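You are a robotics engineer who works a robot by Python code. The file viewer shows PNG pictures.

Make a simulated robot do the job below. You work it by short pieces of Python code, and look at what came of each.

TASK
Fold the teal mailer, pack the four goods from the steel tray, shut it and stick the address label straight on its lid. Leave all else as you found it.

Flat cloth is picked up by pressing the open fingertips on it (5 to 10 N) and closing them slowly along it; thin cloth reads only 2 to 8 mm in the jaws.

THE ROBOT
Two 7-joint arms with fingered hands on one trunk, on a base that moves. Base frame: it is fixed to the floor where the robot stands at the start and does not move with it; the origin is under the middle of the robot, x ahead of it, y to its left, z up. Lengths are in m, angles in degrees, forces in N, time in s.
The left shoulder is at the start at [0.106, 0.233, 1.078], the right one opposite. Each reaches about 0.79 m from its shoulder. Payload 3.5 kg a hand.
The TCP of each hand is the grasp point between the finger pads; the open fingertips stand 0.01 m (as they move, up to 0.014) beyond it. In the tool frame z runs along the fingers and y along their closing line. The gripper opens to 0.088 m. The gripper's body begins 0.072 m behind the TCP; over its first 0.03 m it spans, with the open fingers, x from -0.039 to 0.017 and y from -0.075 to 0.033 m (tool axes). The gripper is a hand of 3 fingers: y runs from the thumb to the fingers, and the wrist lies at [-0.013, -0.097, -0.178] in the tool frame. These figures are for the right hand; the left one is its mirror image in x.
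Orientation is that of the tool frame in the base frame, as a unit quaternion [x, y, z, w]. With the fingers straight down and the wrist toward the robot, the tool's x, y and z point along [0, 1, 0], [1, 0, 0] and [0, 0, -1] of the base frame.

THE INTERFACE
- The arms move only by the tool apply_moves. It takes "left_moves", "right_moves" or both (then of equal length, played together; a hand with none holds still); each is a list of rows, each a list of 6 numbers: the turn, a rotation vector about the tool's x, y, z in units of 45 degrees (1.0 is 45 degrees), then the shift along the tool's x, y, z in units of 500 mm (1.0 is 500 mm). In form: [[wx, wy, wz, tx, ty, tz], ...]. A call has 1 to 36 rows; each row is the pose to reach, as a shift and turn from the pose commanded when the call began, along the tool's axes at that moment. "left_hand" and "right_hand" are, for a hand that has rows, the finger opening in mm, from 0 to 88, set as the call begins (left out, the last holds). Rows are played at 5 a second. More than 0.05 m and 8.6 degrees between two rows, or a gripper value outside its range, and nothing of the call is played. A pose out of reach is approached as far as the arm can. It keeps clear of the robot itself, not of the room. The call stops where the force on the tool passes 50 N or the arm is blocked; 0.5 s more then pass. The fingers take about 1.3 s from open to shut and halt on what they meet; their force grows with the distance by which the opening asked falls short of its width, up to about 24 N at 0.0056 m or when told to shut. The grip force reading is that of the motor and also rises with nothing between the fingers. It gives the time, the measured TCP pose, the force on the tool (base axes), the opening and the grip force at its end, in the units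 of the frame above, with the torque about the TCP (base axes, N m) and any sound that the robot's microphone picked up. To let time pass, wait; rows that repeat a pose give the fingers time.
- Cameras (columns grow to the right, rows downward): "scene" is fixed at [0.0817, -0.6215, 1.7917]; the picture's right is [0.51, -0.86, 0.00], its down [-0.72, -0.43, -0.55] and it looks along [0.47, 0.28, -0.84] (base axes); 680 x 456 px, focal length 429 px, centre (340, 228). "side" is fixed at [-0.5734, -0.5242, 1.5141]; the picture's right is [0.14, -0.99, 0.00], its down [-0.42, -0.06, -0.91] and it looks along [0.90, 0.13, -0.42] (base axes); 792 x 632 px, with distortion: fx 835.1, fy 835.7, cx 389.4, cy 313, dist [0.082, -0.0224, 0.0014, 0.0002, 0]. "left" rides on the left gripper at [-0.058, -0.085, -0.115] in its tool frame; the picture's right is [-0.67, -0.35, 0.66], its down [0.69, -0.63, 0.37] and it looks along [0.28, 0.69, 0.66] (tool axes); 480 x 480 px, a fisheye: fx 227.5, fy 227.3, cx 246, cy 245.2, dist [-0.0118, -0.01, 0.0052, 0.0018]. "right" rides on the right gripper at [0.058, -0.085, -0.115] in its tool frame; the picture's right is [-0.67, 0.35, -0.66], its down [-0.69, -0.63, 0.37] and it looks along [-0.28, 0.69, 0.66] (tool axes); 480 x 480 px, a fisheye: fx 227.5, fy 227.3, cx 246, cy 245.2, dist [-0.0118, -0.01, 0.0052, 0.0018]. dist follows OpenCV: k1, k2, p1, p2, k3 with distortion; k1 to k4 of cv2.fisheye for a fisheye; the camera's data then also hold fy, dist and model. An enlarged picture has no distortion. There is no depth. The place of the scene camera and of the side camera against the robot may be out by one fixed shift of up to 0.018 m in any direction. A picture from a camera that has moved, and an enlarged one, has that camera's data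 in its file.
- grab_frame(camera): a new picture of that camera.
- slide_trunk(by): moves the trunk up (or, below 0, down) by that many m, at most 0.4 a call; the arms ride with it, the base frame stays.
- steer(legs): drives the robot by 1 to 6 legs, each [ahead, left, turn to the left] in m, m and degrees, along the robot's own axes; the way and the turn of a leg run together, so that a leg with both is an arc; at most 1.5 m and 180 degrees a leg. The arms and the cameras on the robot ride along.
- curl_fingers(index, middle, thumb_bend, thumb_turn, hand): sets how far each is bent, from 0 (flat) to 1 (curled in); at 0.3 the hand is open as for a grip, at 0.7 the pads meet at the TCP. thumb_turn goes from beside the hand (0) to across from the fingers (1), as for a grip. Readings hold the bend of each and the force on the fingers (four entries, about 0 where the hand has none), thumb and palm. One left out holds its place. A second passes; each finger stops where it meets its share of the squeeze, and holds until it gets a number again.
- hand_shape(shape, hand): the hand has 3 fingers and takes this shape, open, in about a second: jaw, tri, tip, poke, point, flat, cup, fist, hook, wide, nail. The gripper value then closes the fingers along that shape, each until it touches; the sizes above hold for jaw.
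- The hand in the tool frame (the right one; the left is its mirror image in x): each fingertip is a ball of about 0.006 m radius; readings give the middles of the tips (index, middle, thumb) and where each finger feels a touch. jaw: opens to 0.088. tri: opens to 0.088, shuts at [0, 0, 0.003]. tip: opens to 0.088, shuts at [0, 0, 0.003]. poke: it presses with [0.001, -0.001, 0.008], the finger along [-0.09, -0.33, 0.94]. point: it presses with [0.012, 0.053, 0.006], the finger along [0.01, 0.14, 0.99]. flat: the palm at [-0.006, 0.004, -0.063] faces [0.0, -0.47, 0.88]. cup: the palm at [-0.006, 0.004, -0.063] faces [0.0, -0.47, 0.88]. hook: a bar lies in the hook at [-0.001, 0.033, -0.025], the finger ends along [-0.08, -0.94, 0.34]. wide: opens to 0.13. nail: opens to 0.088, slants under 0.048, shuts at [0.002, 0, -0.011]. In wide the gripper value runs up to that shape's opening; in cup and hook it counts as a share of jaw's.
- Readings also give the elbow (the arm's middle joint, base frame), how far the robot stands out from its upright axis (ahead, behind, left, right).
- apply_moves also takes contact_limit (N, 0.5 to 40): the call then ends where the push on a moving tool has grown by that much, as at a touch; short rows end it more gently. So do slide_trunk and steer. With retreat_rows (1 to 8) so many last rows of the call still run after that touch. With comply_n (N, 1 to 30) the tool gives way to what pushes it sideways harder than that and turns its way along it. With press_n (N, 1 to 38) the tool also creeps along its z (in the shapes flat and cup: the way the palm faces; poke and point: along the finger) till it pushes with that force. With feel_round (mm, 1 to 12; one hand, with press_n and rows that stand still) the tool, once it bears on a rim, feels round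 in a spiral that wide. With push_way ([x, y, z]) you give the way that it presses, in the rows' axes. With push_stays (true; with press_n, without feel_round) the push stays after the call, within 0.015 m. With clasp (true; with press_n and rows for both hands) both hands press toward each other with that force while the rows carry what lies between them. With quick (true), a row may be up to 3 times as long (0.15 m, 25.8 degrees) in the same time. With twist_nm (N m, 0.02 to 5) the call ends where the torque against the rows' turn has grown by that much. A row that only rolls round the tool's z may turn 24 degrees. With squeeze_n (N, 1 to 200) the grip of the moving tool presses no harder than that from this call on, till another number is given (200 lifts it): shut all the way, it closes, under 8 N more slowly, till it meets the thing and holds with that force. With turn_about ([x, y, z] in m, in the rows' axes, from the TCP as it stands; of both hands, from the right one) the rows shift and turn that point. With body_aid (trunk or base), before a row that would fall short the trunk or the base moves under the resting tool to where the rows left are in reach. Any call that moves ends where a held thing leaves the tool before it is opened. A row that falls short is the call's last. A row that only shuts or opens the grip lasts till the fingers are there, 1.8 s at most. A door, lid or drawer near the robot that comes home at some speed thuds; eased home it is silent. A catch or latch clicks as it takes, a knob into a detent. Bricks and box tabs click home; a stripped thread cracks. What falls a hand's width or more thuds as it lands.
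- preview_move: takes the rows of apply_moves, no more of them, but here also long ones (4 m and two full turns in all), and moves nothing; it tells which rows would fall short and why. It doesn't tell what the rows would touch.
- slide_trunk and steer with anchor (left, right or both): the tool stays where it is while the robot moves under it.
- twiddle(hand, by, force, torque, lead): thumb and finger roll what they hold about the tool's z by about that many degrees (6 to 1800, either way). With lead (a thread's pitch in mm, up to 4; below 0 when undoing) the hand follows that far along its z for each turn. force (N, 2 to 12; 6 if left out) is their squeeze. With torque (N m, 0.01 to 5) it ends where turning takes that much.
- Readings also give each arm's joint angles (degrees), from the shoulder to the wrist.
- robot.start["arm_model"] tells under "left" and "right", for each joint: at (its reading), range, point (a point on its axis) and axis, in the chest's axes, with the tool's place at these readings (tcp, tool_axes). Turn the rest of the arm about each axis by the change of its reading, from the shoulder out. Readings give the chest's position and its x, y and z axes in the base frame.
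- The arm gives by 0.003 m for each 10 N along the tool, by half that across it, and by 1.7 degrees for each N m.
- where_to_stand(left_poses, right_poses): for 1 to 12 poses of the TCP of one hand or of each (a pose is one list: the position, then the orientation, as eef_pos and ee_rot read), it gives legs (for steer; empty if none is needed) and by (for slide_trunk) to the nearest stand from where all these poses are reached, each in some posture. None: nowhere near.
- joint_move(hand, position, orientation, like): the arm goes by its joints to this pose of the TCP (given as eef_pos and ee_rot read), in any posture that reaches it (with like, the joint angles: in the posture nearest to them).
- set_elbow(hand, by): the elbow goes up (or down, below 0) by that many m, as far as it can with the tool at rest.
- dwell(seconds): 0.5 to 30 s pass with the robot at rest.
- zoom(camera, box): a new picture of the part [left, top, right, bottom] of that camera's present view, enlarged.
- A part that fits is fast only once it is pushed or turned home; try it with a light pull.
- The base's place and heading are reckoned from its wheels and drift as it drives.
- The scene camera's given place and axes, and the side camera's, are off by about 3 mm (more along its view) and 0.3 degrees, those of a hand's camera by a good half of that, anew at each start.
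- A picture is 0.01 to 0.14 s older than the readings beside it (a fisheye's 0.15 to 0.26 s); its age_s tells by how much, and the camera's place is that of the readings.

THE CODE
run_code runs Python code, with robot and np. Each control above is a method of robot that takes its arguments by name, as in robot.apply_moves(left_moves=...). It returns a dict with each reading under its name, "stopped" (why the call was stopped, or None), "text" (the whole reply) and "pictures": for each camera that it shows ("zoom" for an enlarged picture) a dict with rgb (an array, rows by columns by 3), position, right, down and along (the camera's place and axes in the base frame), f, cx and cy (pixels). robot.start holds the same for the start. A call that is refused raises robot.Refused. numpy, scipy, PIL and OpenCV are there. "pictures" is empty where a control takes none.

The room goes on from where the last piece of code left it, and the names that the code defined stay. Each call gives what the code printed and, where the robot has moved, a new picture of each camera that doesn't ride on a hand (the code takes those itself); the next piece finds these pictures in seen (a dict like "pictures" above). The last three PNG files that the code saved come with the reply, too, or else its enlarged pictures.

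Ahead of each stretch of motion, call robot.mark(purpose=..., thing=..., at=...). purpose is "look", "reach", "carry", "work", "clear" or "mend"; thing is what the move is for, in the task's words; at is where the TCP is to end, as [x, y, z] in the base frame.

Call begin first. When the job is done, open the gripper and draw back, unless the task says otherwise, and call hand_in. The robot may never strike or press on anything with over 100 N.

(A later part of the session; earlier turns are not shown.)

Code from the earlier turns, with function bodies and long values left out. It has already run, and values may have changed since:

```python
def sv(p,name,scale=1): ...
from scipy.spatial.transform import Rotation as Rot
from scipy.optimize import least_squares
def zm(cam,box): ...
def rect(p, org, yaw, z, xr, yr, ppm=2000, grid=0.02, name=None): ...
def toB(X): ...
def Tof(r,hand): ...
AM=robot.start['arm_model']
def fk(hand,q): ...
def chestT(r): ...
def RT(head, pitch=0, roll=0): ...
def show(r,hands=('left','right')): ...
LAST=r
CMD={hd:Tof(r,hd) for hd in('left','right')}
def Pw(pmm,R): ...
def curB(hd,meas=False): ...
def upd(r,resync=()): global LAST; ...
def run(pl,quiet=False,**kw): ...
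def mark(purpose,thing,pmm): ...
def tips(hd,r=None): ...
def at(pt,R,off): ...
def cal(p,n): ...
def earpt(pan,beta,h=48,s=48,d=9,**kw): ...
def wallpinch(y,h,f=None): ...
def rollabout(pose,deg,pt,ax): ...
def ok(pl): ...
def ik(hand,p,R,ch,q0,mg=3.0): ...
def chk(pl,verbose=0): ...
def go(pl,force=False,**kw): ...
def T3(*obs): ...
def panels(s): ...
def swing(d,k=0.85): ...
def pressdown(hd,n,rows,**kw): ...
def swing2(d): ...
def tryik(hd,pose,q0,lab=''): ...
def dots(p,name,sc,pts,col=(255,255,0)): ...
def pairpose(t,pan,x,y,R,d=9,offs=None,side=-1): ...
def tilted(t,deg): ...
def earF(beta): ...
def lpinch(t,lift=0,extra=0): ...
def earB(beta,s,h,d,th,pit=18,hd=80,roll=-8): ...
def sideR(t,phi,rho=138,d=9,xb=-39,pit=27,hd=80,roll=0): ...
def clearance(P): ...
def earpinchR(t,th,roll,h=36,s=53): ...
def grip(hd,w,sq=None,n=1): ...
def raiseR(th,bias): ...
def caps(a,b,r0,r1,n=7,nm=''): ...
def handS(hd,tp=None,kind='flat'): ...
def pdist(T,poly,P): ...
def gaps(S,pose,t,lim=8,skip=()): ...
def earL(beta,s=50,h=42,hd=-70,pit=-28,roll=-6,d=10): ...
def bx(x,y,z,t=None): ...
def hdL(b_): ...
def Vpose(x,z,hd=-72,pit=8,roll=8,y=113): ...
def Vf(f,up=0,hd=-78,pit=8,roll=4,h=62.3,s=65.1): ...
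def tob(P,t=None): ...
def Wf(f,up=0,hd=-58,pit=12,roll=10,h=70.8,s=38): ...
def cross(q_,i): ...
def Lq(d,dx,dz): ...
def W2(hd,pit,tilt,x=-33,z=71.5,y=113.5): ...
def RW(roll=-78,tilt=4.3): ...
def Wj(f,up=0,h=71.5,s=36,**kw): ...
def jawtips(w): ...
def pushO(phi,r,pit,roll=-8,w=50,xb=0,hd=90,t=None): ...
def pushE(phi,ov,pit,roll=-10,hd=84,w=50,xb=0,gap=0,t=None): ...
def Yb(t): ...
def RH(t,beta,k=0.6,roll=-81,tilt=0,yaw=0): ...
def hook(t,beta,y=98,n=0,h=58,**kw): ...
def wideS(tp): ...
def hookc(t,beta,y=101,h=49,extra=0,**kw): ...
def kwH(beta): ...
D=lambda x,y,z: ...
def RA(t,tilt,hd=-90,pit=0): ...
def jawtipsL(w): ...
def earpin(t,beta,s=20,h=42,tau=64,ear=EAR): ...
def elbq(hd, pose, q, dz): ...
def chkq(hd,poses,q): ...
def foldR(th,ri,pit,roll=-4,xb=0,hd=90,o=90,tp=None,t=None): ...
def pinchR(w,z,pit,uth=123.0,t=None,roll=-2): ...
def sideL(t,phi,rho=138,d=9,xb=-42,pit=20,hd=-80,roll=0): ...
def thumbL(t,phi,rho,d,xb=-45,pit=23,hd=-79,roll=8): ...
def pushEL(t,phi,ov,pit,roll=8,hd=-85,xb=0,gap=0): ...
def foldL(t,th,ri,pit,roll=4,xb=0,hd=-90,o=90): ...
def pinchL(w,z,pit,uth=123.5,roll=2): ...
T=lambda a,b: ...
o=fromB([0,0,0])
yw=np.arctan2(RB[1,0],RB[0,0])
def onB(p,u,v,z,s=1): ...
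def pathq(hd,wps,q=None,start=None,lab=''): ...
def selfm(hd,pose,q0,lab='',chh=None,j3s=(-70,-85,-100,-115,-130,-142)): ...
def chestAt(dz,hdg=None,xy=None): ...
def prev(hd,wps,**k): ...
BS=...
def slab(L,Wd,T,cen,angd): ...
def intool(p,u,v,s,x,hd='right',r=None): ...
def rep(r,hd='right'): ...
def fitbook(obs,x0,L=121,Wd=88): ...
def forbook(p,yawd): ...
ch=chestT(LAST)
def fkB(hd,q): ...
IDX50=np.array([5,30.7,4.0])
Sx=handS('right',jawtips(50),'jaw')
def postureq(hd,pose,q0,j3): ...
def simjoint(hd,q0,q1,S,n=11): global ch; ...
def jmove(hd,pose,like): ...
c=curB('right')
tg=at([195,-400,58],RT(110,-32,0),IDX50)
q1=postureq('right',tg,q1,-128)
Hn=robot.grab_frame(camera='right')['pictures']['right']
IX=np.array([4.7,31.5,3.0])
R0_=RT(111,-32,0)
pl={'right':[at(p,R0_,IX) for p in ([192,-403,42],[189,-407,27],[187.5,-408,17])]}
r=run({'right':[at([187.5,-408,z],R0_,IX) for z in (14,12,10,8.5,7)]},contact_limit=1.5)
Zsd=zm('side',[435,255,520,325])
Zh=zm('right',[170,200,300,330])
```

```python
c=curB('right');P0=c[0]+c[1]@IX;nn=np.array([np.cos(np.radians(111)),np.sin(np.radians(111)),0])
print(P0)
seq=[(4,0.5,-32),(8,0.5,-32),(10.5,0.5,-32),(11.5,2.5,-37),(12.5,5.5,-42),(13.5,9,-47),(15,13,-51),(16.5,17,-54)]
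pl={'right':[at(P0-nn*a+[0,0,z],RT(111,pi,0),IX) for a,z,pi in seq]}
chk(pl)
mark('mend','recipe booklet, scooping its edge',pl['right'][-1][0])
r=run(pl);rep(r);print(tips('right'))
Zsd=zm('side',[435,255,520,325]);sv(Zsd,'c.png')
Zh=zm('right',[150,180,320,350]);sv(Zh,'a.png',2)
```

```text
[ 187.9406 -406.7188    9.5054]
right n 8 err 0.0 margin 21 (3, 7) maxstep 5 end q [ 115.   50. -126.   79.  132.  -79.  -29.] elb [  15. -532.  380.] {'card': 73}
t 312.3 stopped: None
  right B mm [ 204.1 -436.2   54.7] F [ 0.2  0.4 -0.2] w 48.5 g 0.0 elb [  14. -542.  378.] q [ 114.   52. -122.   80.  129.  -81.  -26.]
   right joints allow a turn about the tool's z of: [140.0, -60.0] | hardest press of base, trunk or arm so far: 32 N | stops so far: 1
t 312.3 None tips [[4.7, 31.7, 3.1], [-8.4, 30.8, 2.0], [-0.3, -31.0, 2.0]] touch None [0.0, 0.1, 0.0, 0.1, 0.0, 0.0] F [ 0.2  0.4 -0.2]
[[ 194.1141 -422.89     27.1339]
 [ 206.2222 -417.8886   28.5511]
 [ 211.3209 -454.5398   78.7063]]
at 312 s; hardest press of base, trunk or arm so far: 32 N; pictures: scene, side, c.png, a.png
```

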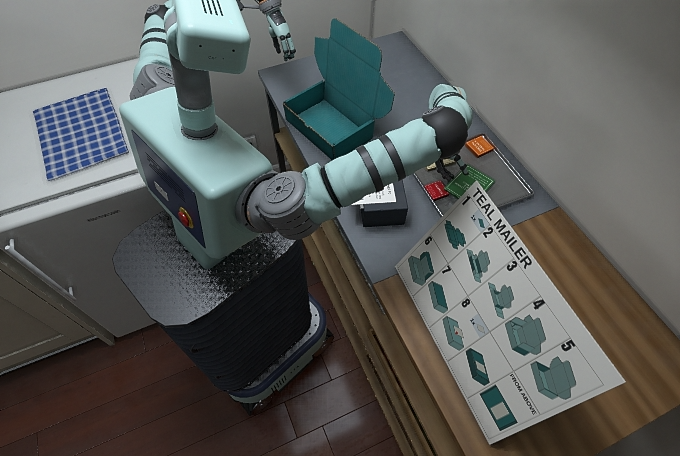

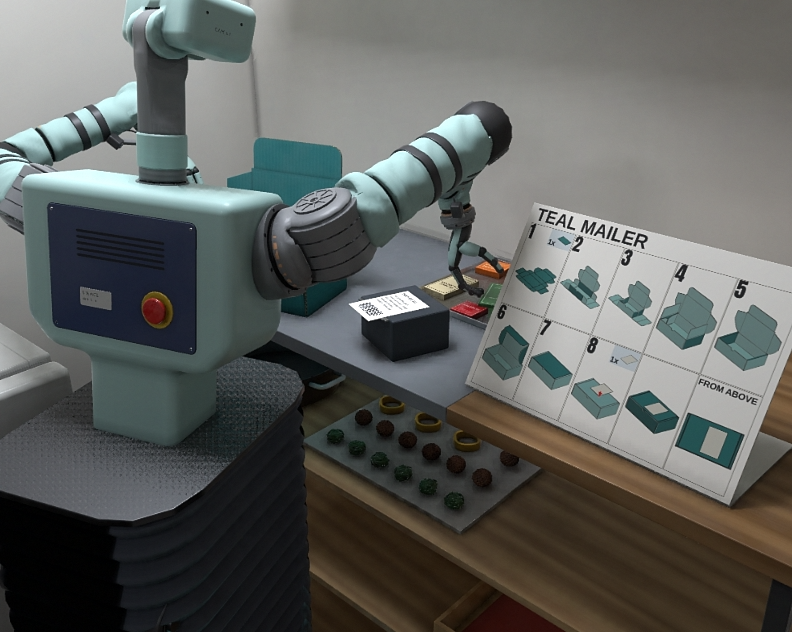

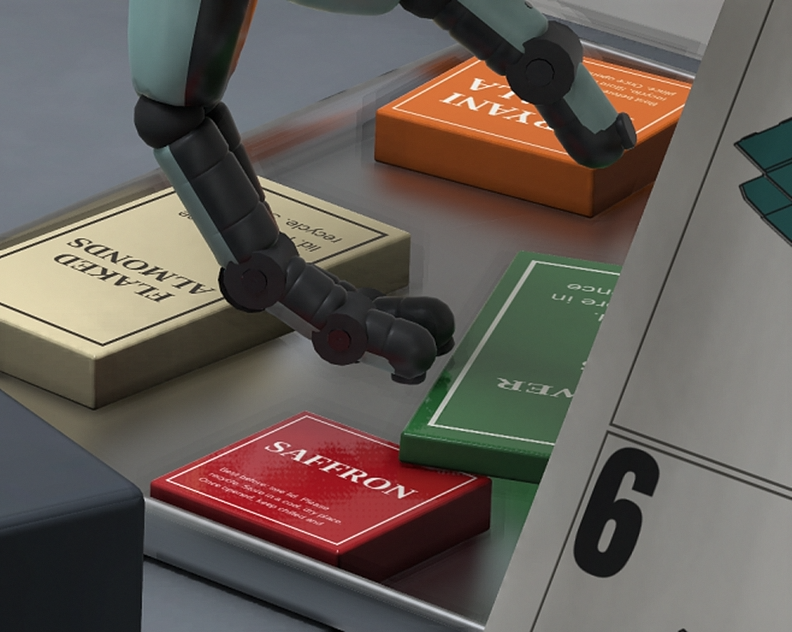

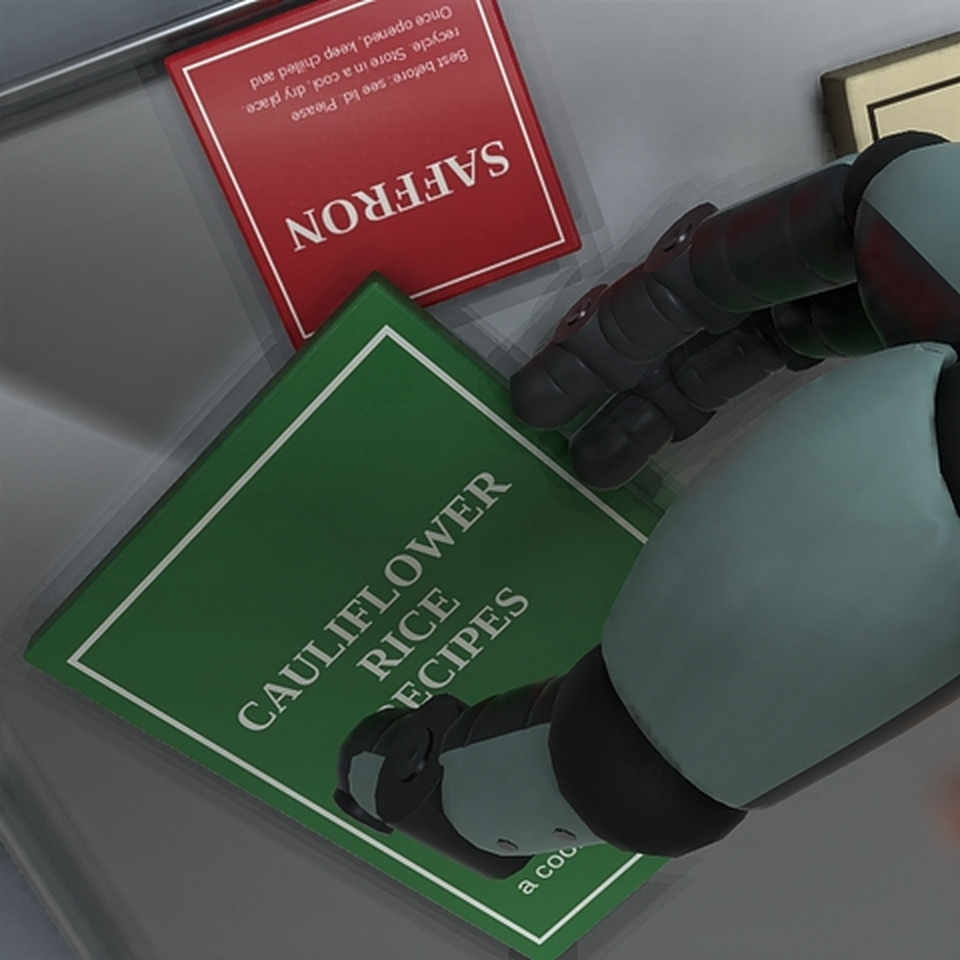

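```python
B_=cal(Zsd,'side');Hn=robot.grab_frame(camera='right')['pictures']['right']
rect(Hn,o,yw,o[2]+0.020,(0.12,0.34),(-0.57,-0.34),ppm=4000,grid=0.01,name='b.png')
print('FL',onB(Zh,375,272,24,2),'FR',onB(Zh,24,657,21,2),'left pt',onB(Zh,660,510,18,2),'saf',onB(Zh,580,240,15,2),onB(Zh,165,62,15,2),onB(Zh,300,345,15,2))
print('side FL',onB(B_,401,432,23.5),'BL',onB(B_,520,252,14))
ch=chestT(LAST)
for hh,pi,ro in [(95,-21,0),(105,-21,0),(105,-21,-10),(115,-21,0),(105,-21,10)]:
    selfm('right',at([189,-424,9.5],RT(hh,pi,ro),[5,24,3.5]),LAST['right_joint angles'],'%d %d %d'%(hh,pi,ro),j3s=(-110,-120,-130,-140))
```

```text
FL [ 165.4 -439.3   24. ] FR [ 203.6 -519.6   21. ] left pt [ 223.8 -412.3   18. ] saf [ 174.9 -408.2   15. ] [ 126.1 -456.    15. ] [ 173.6 -456.5   15. ]
side FL [ 174.  -438.8   23.5] BL [ 286.3 -386.6   14. ]
95 -21 0
   err 0 [ 100.   68. -110.   79.  144.  -64.  -42.] elb [   3. -630.  340.] wr [ 211. -470.  222.] {'card': 36}
   err 0 [ 106.   66. -120.   79.  150.  -59.  -47.] elb [   4. -618.  357.] wr [ 211. -470.  222.] {'card': 48}
   err 0 [ 111.   63. -130.   78.  158.  -55.  -53.] elb [   5. -602.  373.] wr [ 211. -470.  222.] {'card': 60}
   err 0 [ 114.   62. -134.   79.  161.  -53.  -56.] elb [   5. -595.  380.] wr [ 210. -470.  222.] {'card': 66}
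105 -21 0
   err 0 [ 100.   66. -110.   76.  147.  -68.  -52.] elb [   7. -622.  338.] wr [ 218. -466.  222.] {'card': 39}
   err 0 [ 106.   64. -120.   76.  154.  -64.  -58.] elb [   8. -610.  354.] wr [ 218. -466.  222.] {'card': 51}
   err 0 [ 111.   61. -129.   76.  161.  -60.  -63.] elb [   8. -595.  369.] wr [ 218. -466.  222.] {'card': 63}
   err 1 [ 111.   61. -130.   76.  161.  -59.  -63.] elb [   8. -594.  371.] wr [ 216. -465.  222.] {'card': 65}
105 -21 -10
   err 0 [ 101.   71. -110.   86.  135.  -55.  -54.] elb [  -5. -647.  346.] wr [ 188. -474.  222.] {'card': 34}
   err 0 [ 107.   69. -120.   86.  141.  -51.  -60.] elb [  -4. -635.  363.] wr [ 188. -474.  222.] {'card': 44}
   err 0 [ 113.   67. -130.   86.  149.  -46.  -66.] elb [  -3. -619.  381.] wr [ 188. -474.  222.] {'card': 56}
   err 0 [ 118.   63. -140.   86.  159.  -42.  -75.] elb [  -3. -599.  397.] wr [ 188. -474.  222.] {'card': 68}
115 -21 0
   err 0 [ 100.   64. -110.   73.  151.  -72.  -62.] elb [  10. -614.  335.] wr [ 225. -460.  222.] {'card': 43}
   err 0 [ 106.   62. -120.   73.  157.  -68.  -67.] elb [  11. -601.  351.] wr [ 225. -460.  222.] {'card': 55}
   err 0 [ 109.   61. -126.   73.  161.  -65.  -70.] elb [  11. -593.  361.] wr [ 224. -460.  222.] {'card': 63}
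   err 1 [ 109.   61. -127.   74.  161.  -64.  -71.] elb [  10. -592.  364.] wr [ 222. -459.  222.] {'card': 64}
105 -21 10
   err 0 [  98.   60. -110.   63.  159.  -81.  -49.] elb [  18. -594.  322.] wr [ 249. -460.  217.] {'card': 45}
   err 0 [ 101.   59. -114.   64.  161.  -79.  -50.] elb [  18. -591.  329.] wr [ 248. -459.  217.] {'card': 49}
   err 1 [ 101.   59. -115.   65.  161.  -78.  -51.] elb [  18. -590.  332.] wr [ 246. -459.  217.] {'card': 51}
   err 2 [ 102.   59. -117.   66.  161.  -77.  -51.] elb [  17. -590.  335.] wr [ 244. -458.  217.] {'card': 52}
at 312 s; hardest press of base, trunk or arm so far: 32 N; pictures: b.png
```

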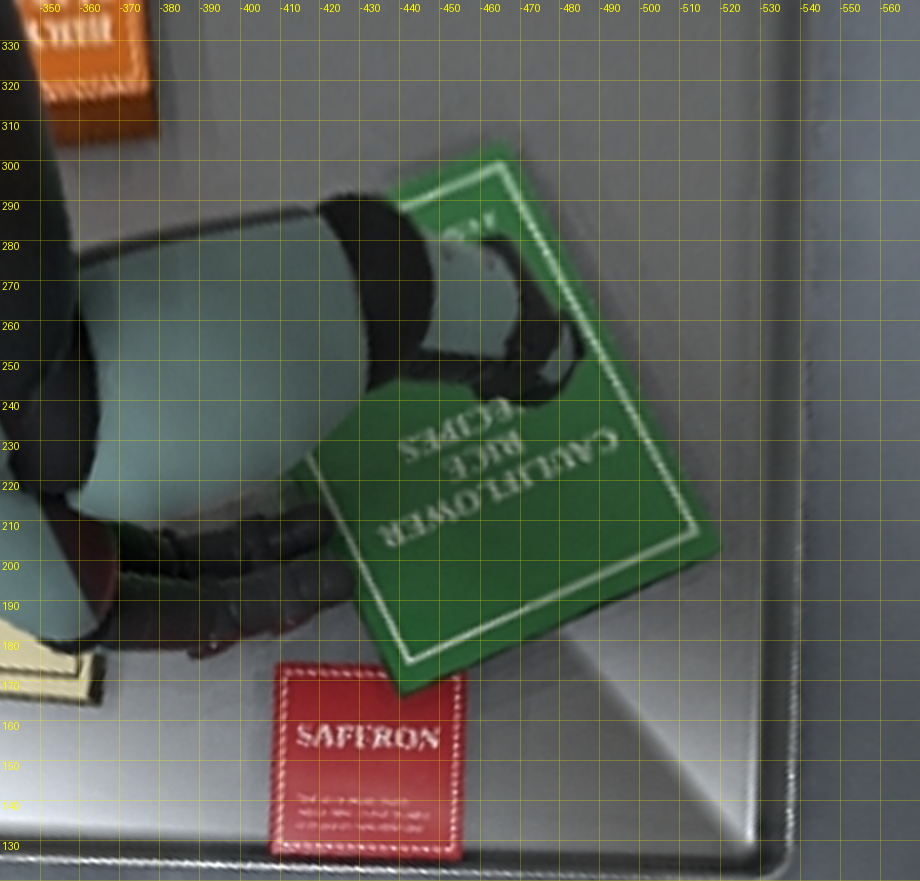

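```python
Rk=RT(92,-45,0)
seq=[([180,-410,30],RT(105,-52,0)),([163,-398,26],RT(98,-48,0)),([153,-394,17],Rk),([153,-395,10.6],Rk),([153,-402,10.6],Rk),([153,-409,10.6],Rk),([153,-416,10.6],Rk),([153,-421,10.6],Rk)]
pl={'right':[at(p,R,IX) for p,R in seq]}
g_=chk(pl)
mark('mend','saffron under the booklet, toward the tray rim',pl['right'][-1][0])
if g_ and ok(pl):
    r=run(pl);rep(r);print(tips('right'))
    Zsd=zm('side',[435,255,520,325]);sv(Zsd,'c.png')
    Hn=robot.grab_frame(camera='right')['pictures']['right'];sv(Hn,'a.png',2)
    rect(Hn,o,yw,o[2]+0.015,(0.11,0.34),(-0.57,-0.34),ppm=4000,grid=0.01,name='b.png')
```

```text
right n 8 err 0.0 margin 24 (3, 7) maxstep 6 end q [ 113.   58. -123.   86.  133.  -74.  -13.] elb [  11. -572.  377.] {'card': 107}
t 314.2 stopped: None
  right B mm [ 157.6 -442.9   35.7] F [0.3 0.4 0.6] w 48.7 g 0.1 elb [  13. -577.  382.] q [ 114.   59. -123.   88.  132.  -74.  -12.]
   right joints allow a turn about the tool's z of: [140.0, -50.0] | hardest press of base, trunk or arm so far: 32 N | stops so far: 1
t 314.2 None tips [[4.7, 31.7, 3.1], [-8.4, 30.8, 2.0], [-0.3, -31.0, 2.0]] touch None [0.0, 0.1, 0.0, 0.1, 0.0, 0.0] F [0.3 0.4 0.6]
[[ 152.2586 -423.0509   10.9449]
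 [ 165.3324 -422.361    12.4384]
 [ 158.7635 -466.1087   56.3455]]
at 314 s; hardest press of base, trunk or arm so far: 32 N; pictures: scene, side, c.png, a.png, b.png
```

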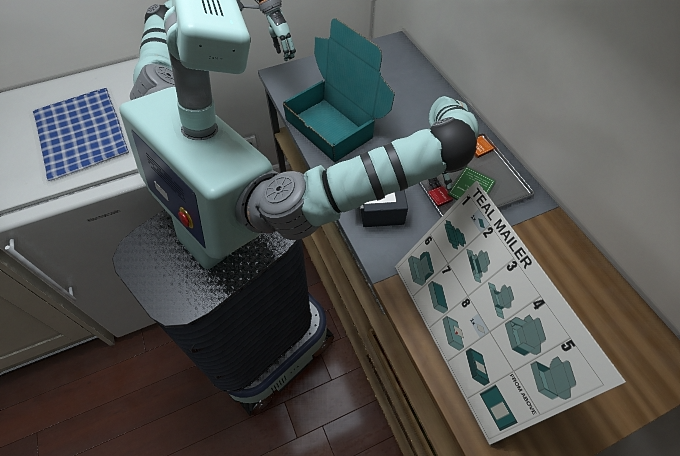

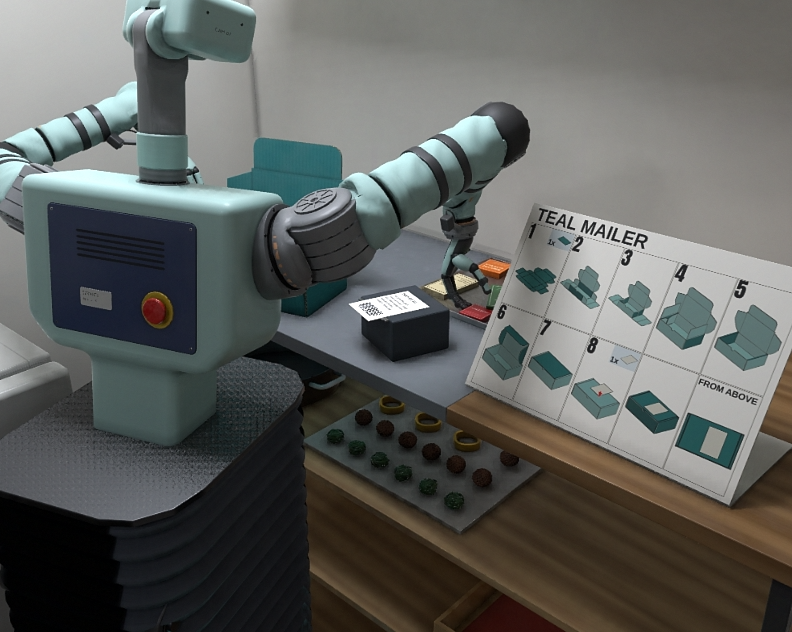

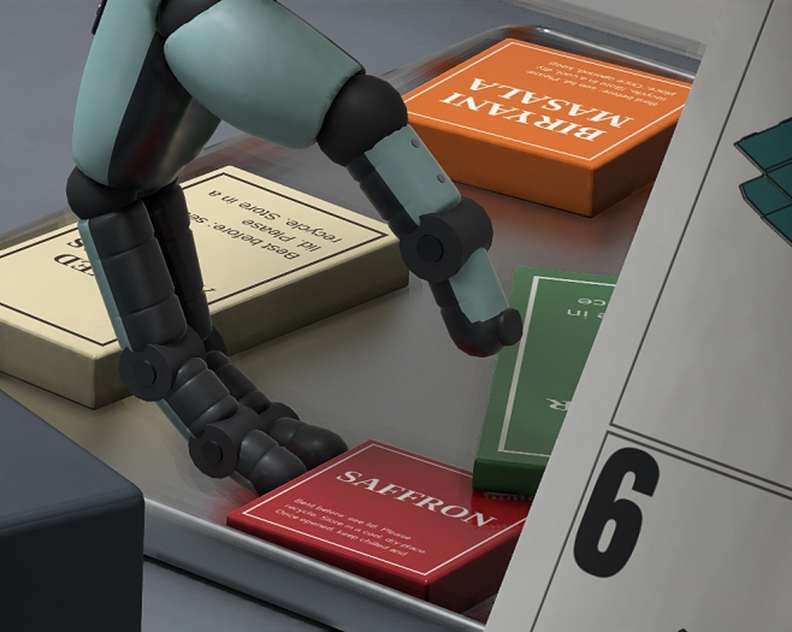

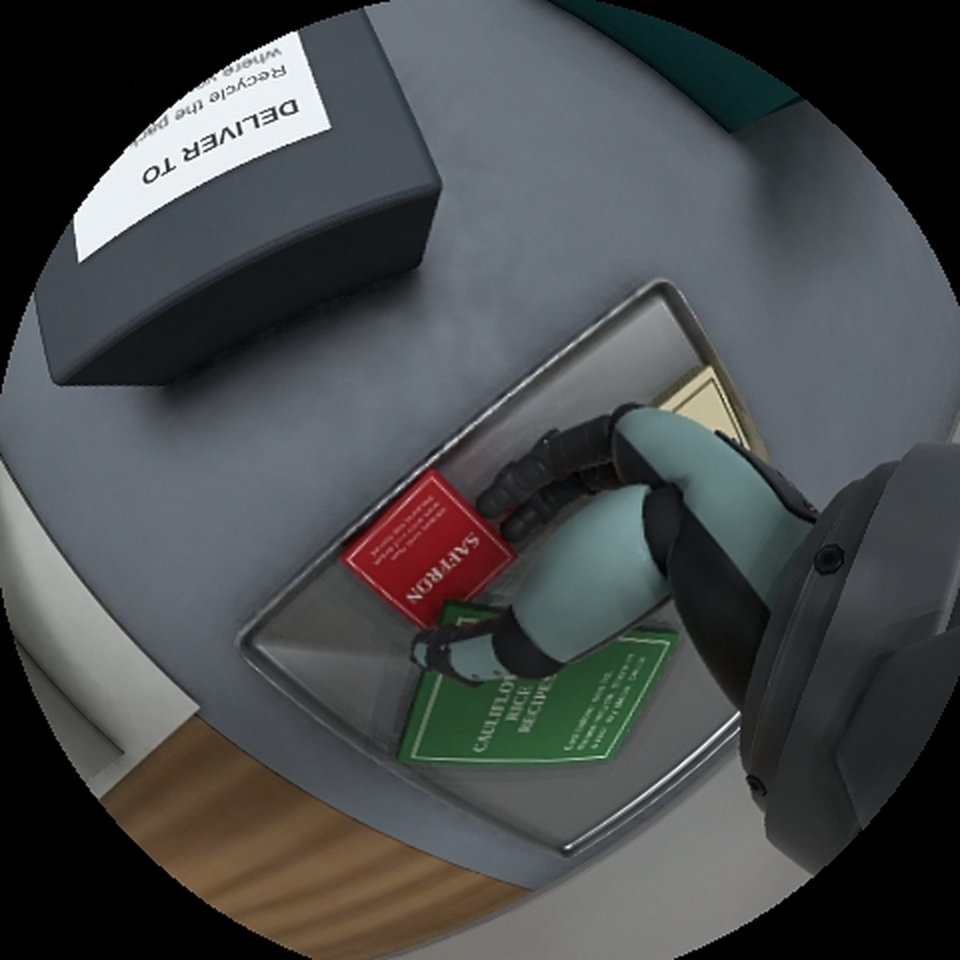

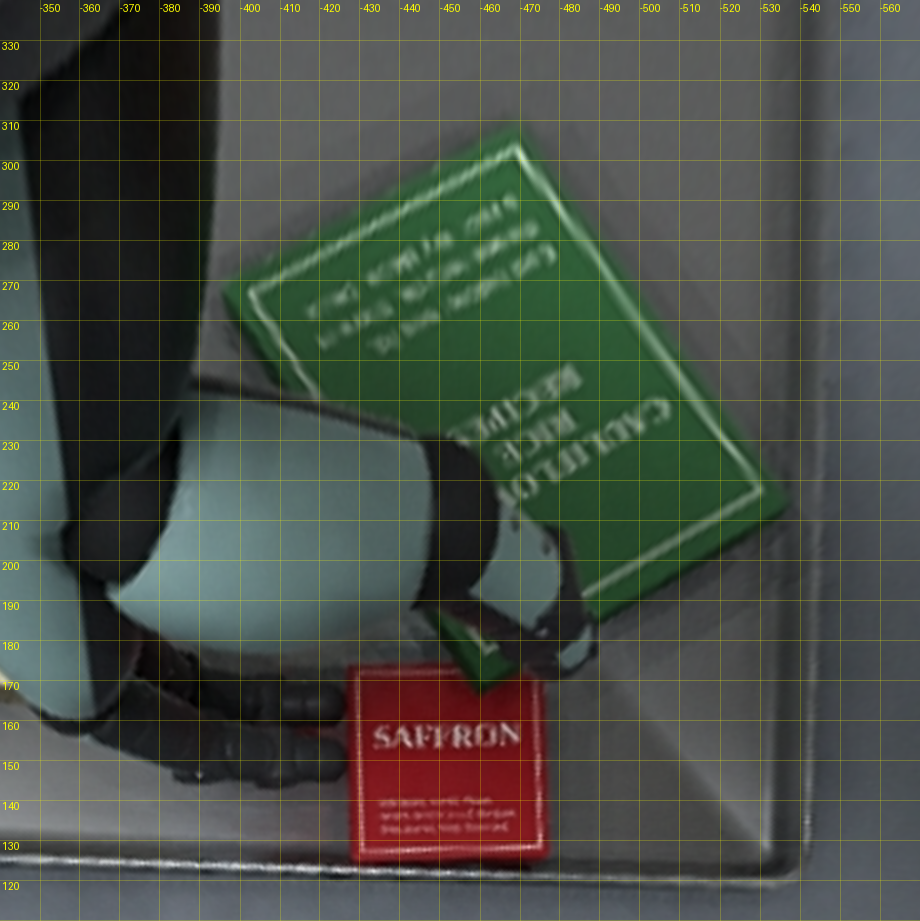

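```python
Rs0=RT(121,-41,3);dd=np.array([0.3,-0.954,0])
seq=[([156,-417,19],RT(96,-45,0)),([164,-416,27],RT(103,-44,1)),([176,-420,27],RT(110,-43,2)),([185,-426,20],RT(117,-42,3)),([186.8,-430,13],Rs0)]
pl={'right':[at(p,R,IX) for p,R in seq]}
Pst=np.array([193.5,-446.5,11])
seq2=[([186.8,-430.5,9.9],Rs0),([190.4,-436.5,9.9],Rs0),([192,-441.5,10.1],Rs0),(Pst,RT(121,-42,3))]+[(Pst+dd*a+[0,0,z],RT(120,pi,3)) for a,z,pi in[(2.5,3,-44),(4.5,9,-47),(6.5,16,-49),(9.5,23,-51)]]
pl2={'right':[at(p,R,IX) for p,R in seq2]}
g_=chk({'right':pl['right']+pl2['right']},3)
mark('mend','recipe booklet, scooping its edge against the rim',pl2['right'][-1][0])
if g_ and ok(pl):
    r=run(pl,quiet=True)
    r=run(pl2,contact_limit=4);rep(r);print(tips('right'))
    Zsd=zm('side',[435,245,520,315]);sv(Zsd,'c.png')
    Zh=zm('right',[130,170,330,370]);sv(Zh,'a.png',2)
```

```text
0 [ 163. -437.   43.] [ 113.   58. -121.   86.  133.  -76.  -16.] [  10. -571.  379.]
   3 [ 199. -443.   43.] [ 108.   58. -115.   79.  134.  -79.  -40.] [  15. -578.  359.]
   6 [ 206. -453.   33.] [ 105.   59. -114.   78.  133.  -78.  -46.] [  15. -586.  351.]
   9 [ 209. -464.   38.] [ 107.   60. -115.   79.  131.  -79.  -43.] [  14. -587.  356.]
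   12 [ 209. -468.   60.] [ 111.   59. -119.   81.  128.  -82.  -37.] [  11. -578.  373.]
right n 13 err 0.0 margin 26 (3, 0) maxstep 8 end q [ 111.   59. -119.   81.  128.  -82.  -37.] elb [  11. -578.  373.] {'card': 77}
t 318.2 stopped: None
  right B mm [ 209.3 -468.7   61.1] F [-0.1 -0.4  0.1] w 49.1 g 0.1 elb [   9. -581.  379.] q [ 113.   60. -120.   84.  128.  -82.  -36.]
   right joints allow a turn about the tool's z of: [140.0, -70.0] | hardest press of base, trunk or arm so far: 32 N | stops so far: 1
t 318.2 None tips [[4.7, 31.7, 3.1], [-8.4, 30.8, 2.0], [-0.3, -31.0, 2.0]] touch None [0.0, 0.2, 0.0, 0.0, 0.0, 0.0] F [-0.1 -0.4  0.1]
[[ 196.4179 -456.0287   34.4793]
 [ 207.925  -449.682    35.4465]
 [ 219.8605 -486.6994   84.1508]]
at 318 s; hardest press of base, trunk or arm so far: 32 N; pictures: scene, side, c.png, a.png
```

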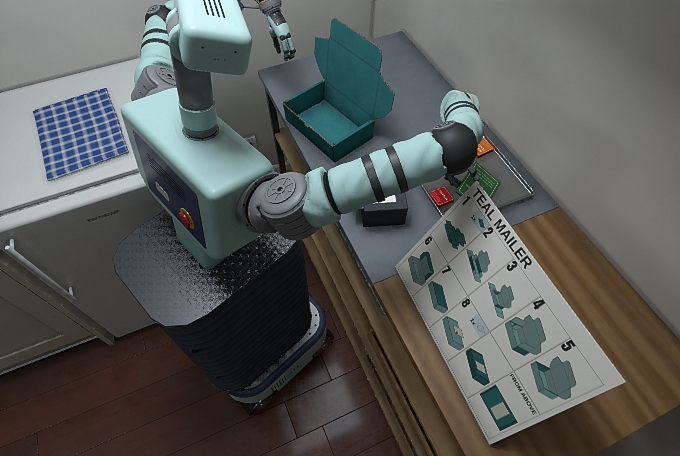

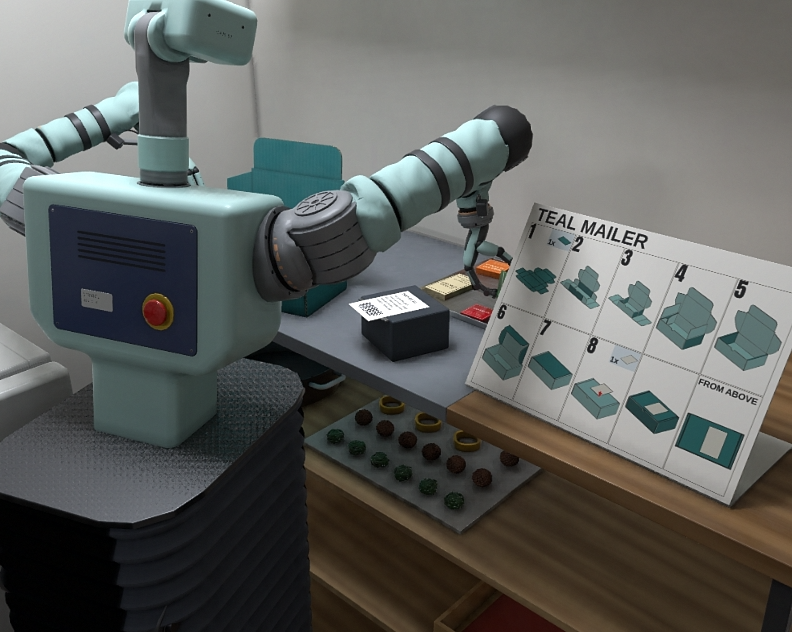

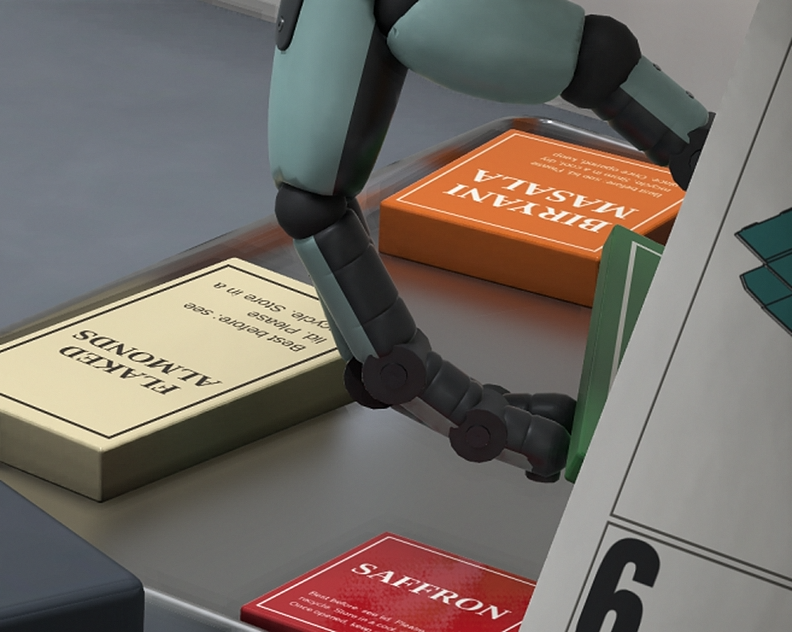

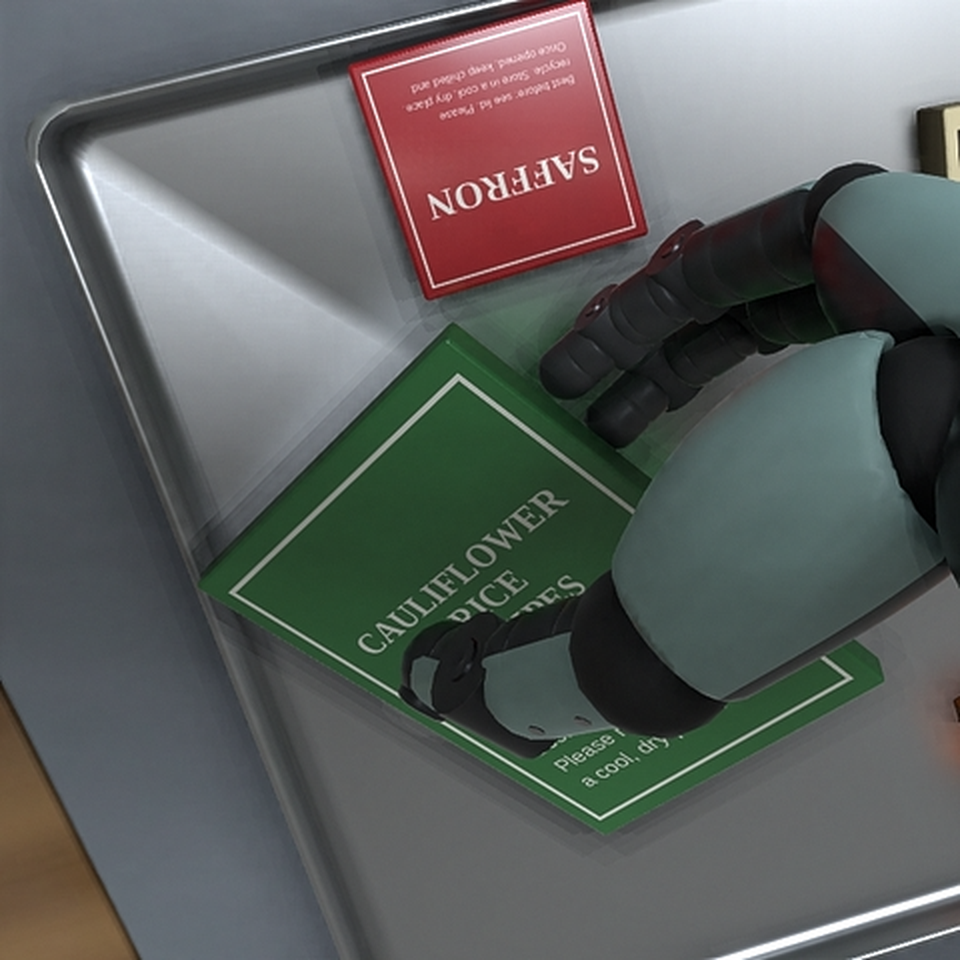

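```python
B_=cal(Zsd,'side')
xb=fitbook([(Zh,2,(-1,1),450,340,1),(Zh,2,(-1,-1),198,585,1),(Zh,2,(1,-1),605,834,1),(Zh,2,(1,1),884,682,1),(B_,1,(1,1),616,226,.6)],[240,-480,25,25,0,20])
Rb_=Rot.from_euler('ZYX',xb[3:6],degrees=True).as_matrix()
print('corners',[(xb[:3]+Rb_@[i*60.5,j*44,0]).round(1) for i,j in((1,1),(1,-1),(-1,1),(-1,-1))])
print('tips in booklet frame',((tips('right')-xb[:3])@Rb_).round(1))
Z3=zm('right',[220,215,290,285]);sv(Z3,'a.png',2)
Z4=zm('side',[470,275,515,311]);sv(Z4,'b.png')
Z5=zm('scene',[440,160,505,204]);sv(Z5,'c.png',1.5)
```

```text
[ 251.1 -476.7   32.7   33.2    2.7   21.1] [0.6 0.4 0.7 1.9 3.6]
corners [array([ 279.8, -408.8,   45.7]), array([ 323.6, -478.3,   14.1]), array([ 178.7, -475.1,   51.4]), array([ 222.5, -544.6,   19.8])]
tips in booklet frame [[-34.5  44.2 -16.9]
 [-21.4  43.8 -15. ]
 [-34.   26.1  43.4]]
at 318 s; hardest press of base, trunk or arm so far: 32 N; pictures: a.png, b.png, c.png
```

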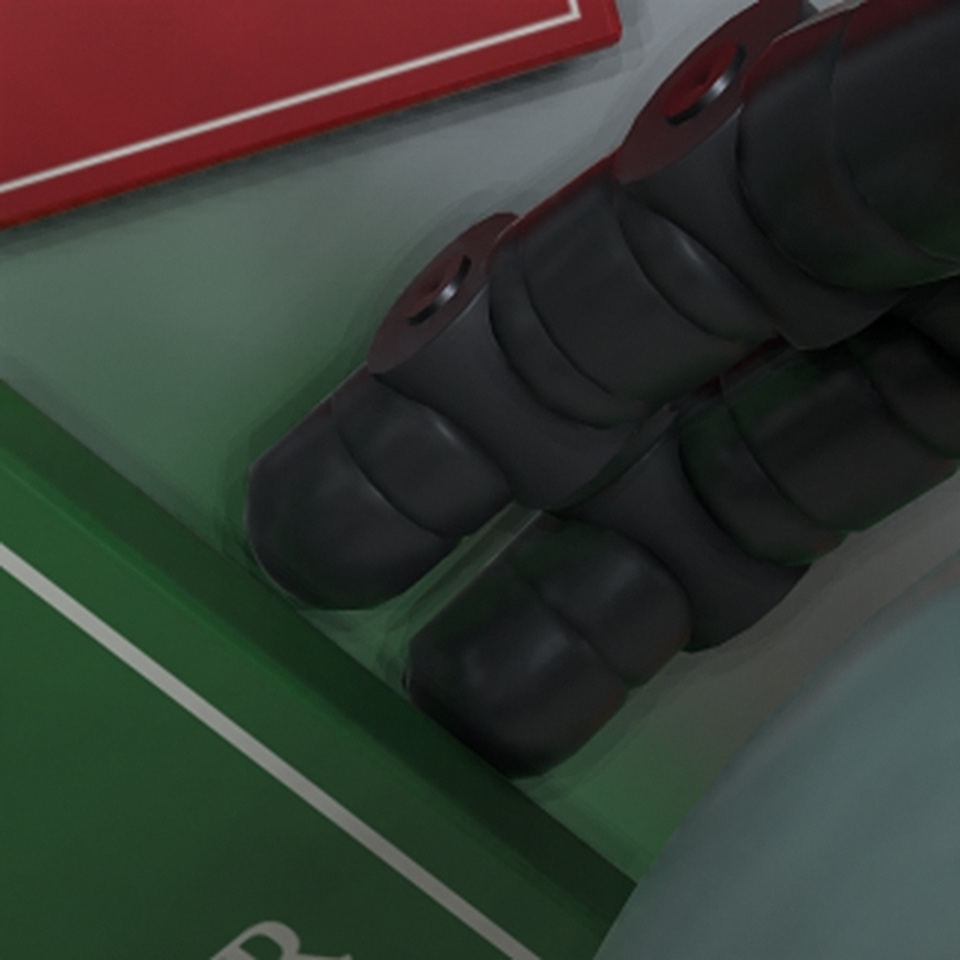

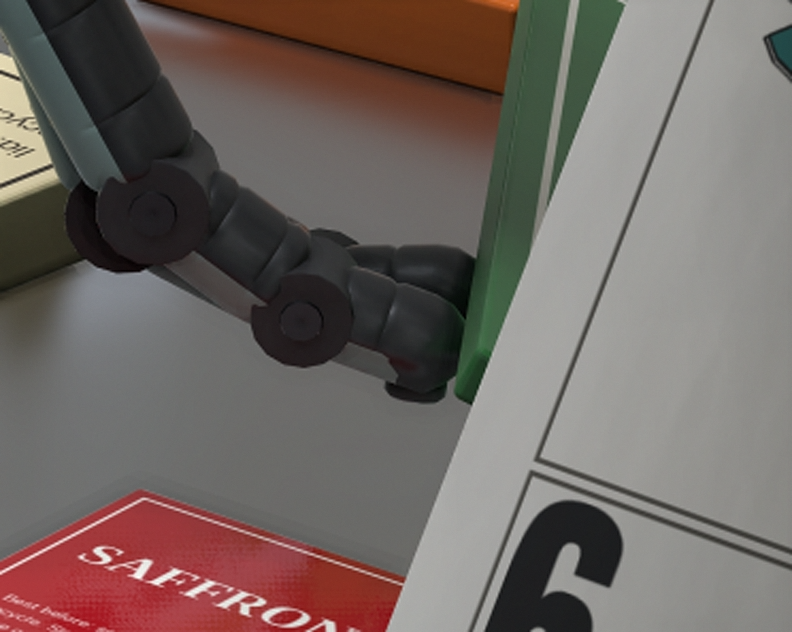

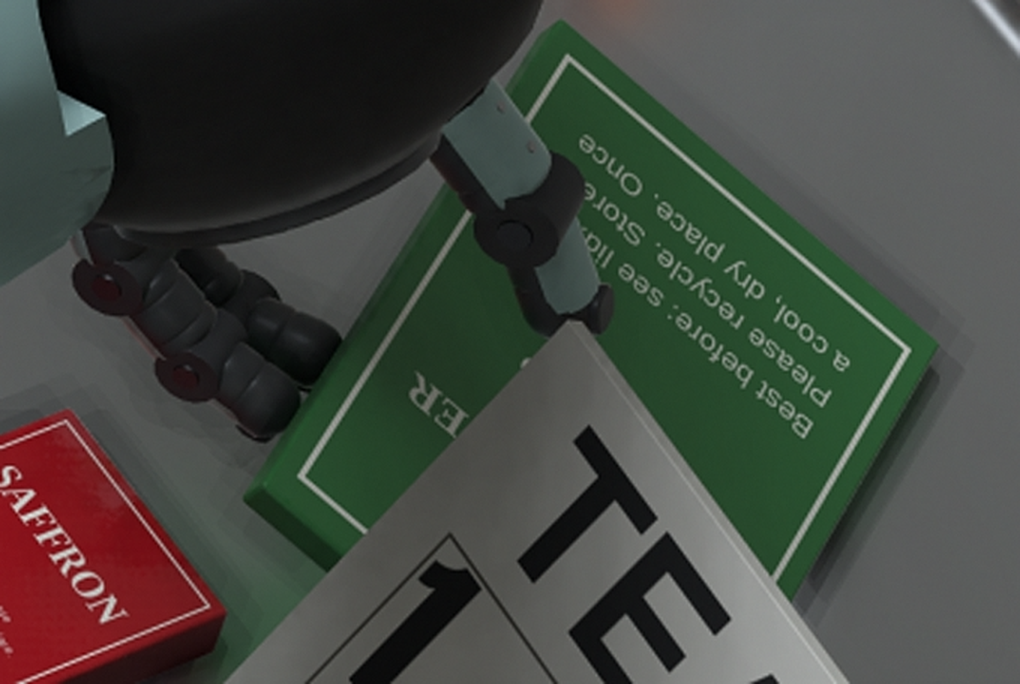

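```python
A=cal(Z5,'scene');B4=cal(Z4,'side')
for wt in (0.3,1):
    xb=fitbook([(Zh,2,(-1,1),450,335,1),(Zh,2,(-1,-1),198,585,1),(Zh,2,(1,-1),605,834,1),(Zh,2,(1,1),884,678,1),(B_,1,(1,1),616,226,wt),(B4,1,(-1,1),482,352,wt),(A,1.5,(-1,1),259,486,wt),(A,1.5,(1,1),561,20,wt),(A,1.5,(1,-1),938,345,wt)],[240,-480,25,25,0,20])
    Rb_=Rot.from_euler('ZYX',xb[3:6],degrees=True).as_matrix()
    print('corners',[(xb[:3]+Rb_@[i*60.5,j*44,0]).round(1) for i,j in((1,1),(1,-1),(-1,1),(-1,-1))])
    print('tips in booklet frame',((tips('right')-xb[:3])@Rb_).round(1))
print('index tip seen',T3((A,1.5,266,402),(Z3,2,335,520)),T3((B4,1,425,340),(Z3,2,335,520)),'middle',T3((A,1.5,305,348),(Z3,2,510,680)))
print('FL bottom',T3((A,1.5,245,497),(B4,1,457,393)),'FL top',T3((A,1.5,259,486),(B4,1,482,352)),'index',T3((A,1.5,266,402),(B4,1,425,340)))
Z6=zm('right',[145,265,205,325]);sv(Z6,'a.png',2)
```

```text
[ 251.6 -476.7   31.1   33.4    2.3   19.8] [0.8 0.5 0.7 1.2 2.2 0.9 1.  2.7 1.7]
corners [array([ 279.7, -408.5,   43.6]), array([ 324.3, -478.3,   13.8]), array([ 178.8, -475.1,   48.4]), array([ 223.4, -544.9,   18.6])]
tips in booklet frame [[-34.8  45.5 -14.2]
 [-21.7  45.  -12.5]
 [-34.1  26.1  45.6]]
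[ 253.6 -478.    31.2   32.8    0.4   21.7] [2.8 1.6 3.2 6.  2.5 0.8 1.1 4.4 2.9]
corners [array([ 282.4, -410.8,   47.1]), array([ 326.5, -479.6,   14.6]), array([ 180.7, -476.4,   47.9]), array([ 224.9, -545.2,   15.4])]
tips in booklet frame [[-36.2  47.1 -15.5]
 [-23.1  46.6 -14.2]
 [-33.5  29.7  44.9]]
index tip seen (array([ 195. , -457.6,   41.3]), [0.0019, 0.0019]) (array([ 195. , -457.7,   38.9]), [0.0014, 0.0014]) middle (array([ 207.1, -450.5,   41.5]), [0.0021, 0.0021])
FL bottom (array([ 182.4, -473.7,   41.1]), [0.0005, 0.0005]) FL top (array([ 182.1, -476.5,   47.3]), [0.0001, 0.0001]) index (array([ 199.7, -456. ,   37.1]), [0.0002, 0.0002])
at 318 s; hardest press of base, trunk or arm so far: 32 N; pictures: a.png
```

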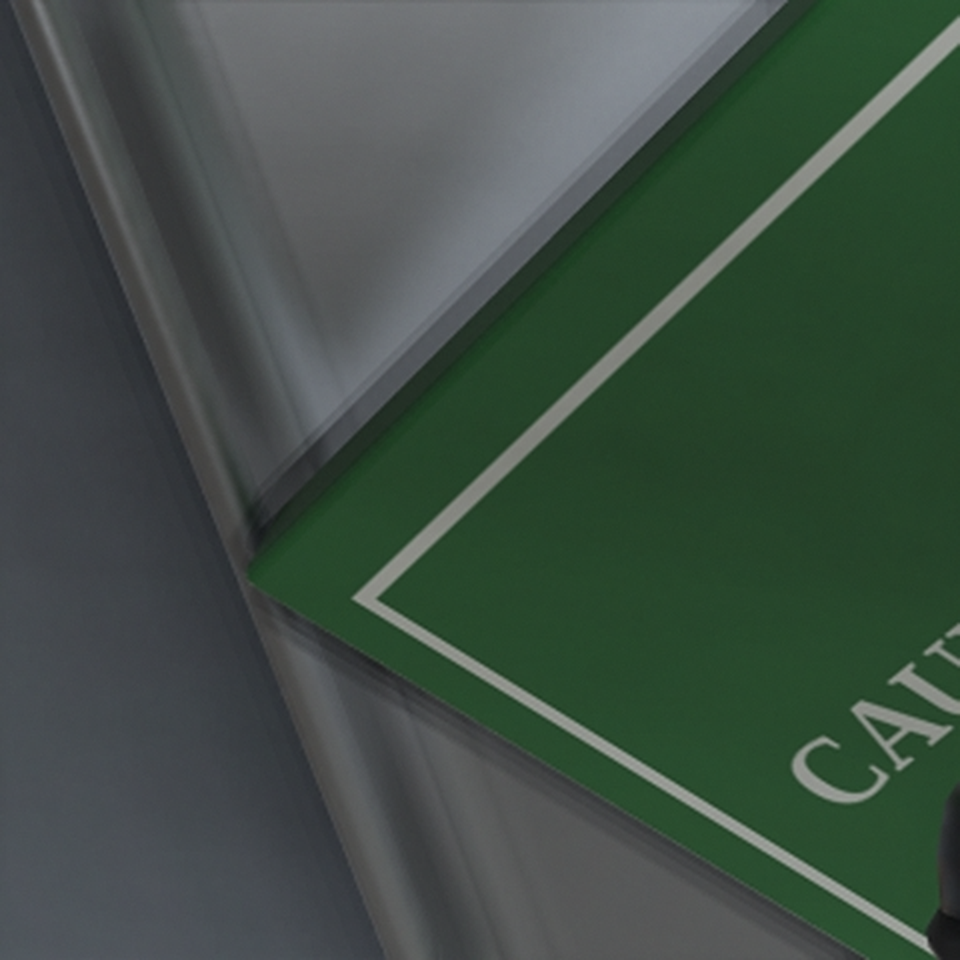

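```python
c=curB('right');P0=c[0]+c[1]@IX
nn=np.array([-0.545,0.839,0]);tt=np.array([0.839,0.545,0])
seq=[(2.5,0.2,3.5),(5,0.4,7),(9.5,0.9,14),(14.5,1.7,19.5),(19.5,3,20.5),(23.5,4.6,18.5),(27.5,6.2,15)]
pl={'right':[at(P0-nn*a-tt*b+[0,0,z],RT(120+3*k/6,-51,3),IX) for k,(a,b,z) in enumerate(seq)]}
g_=chk(pl)
mark('mend','recipe booklet, fingers under its edge',pl['right'][-1][0])
if g_ and ok(pl):
    r=run(pl,contact_limit=4);rep(r);print(tips('right'))
    Z5=zm('scene',[440,155,505,199]);sv(Z5,'c.png',1.5)
    Zh=zm('right',[130,170,330,370]);sv(Zh,'a.png',2)
```

```text
right n 7 err 0.0 margin 28 (3, 0) maxstep 2 end q [ 113.   63. -119.   82.  128.  -83.  -43.] elb [   5. -598.  378.] {'card': 92}
t 320.3 stopped: None
  right B mm [ 219.7 -495.4   76.8] F [ 0.1  0.7 -0.1] w 49.8 g 0.0 elb [   1. -599.  381.] q [ 113.   64. -118.   84.  128.  -84.  -42.]
   right joints allow a turn about the tool's z of: [150.0, -200.0] | hardest press of base, trunk or arm so far: 32 N | stops so far: 1
t 320.3 None tips [[4.7, 31.7, 3.1], [-8.4, 30.8, 2.0], [-0.3, -31.0, 2.0]] touch None [0.2, 0.1, 0.1, 0.1, 0.0, 0.1] F [ 0.1  0.7 -0.1]
[[ 205.9502 -483.304    50.3066]
 [ 217.1066 -476.3524   51.2234]
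 [ 231.3262 -512.8318   99.7199]]
at 320 s; hardest press of base, trunk or arm so far: 32 N; pictures: scene, side, c.png, a.png
```

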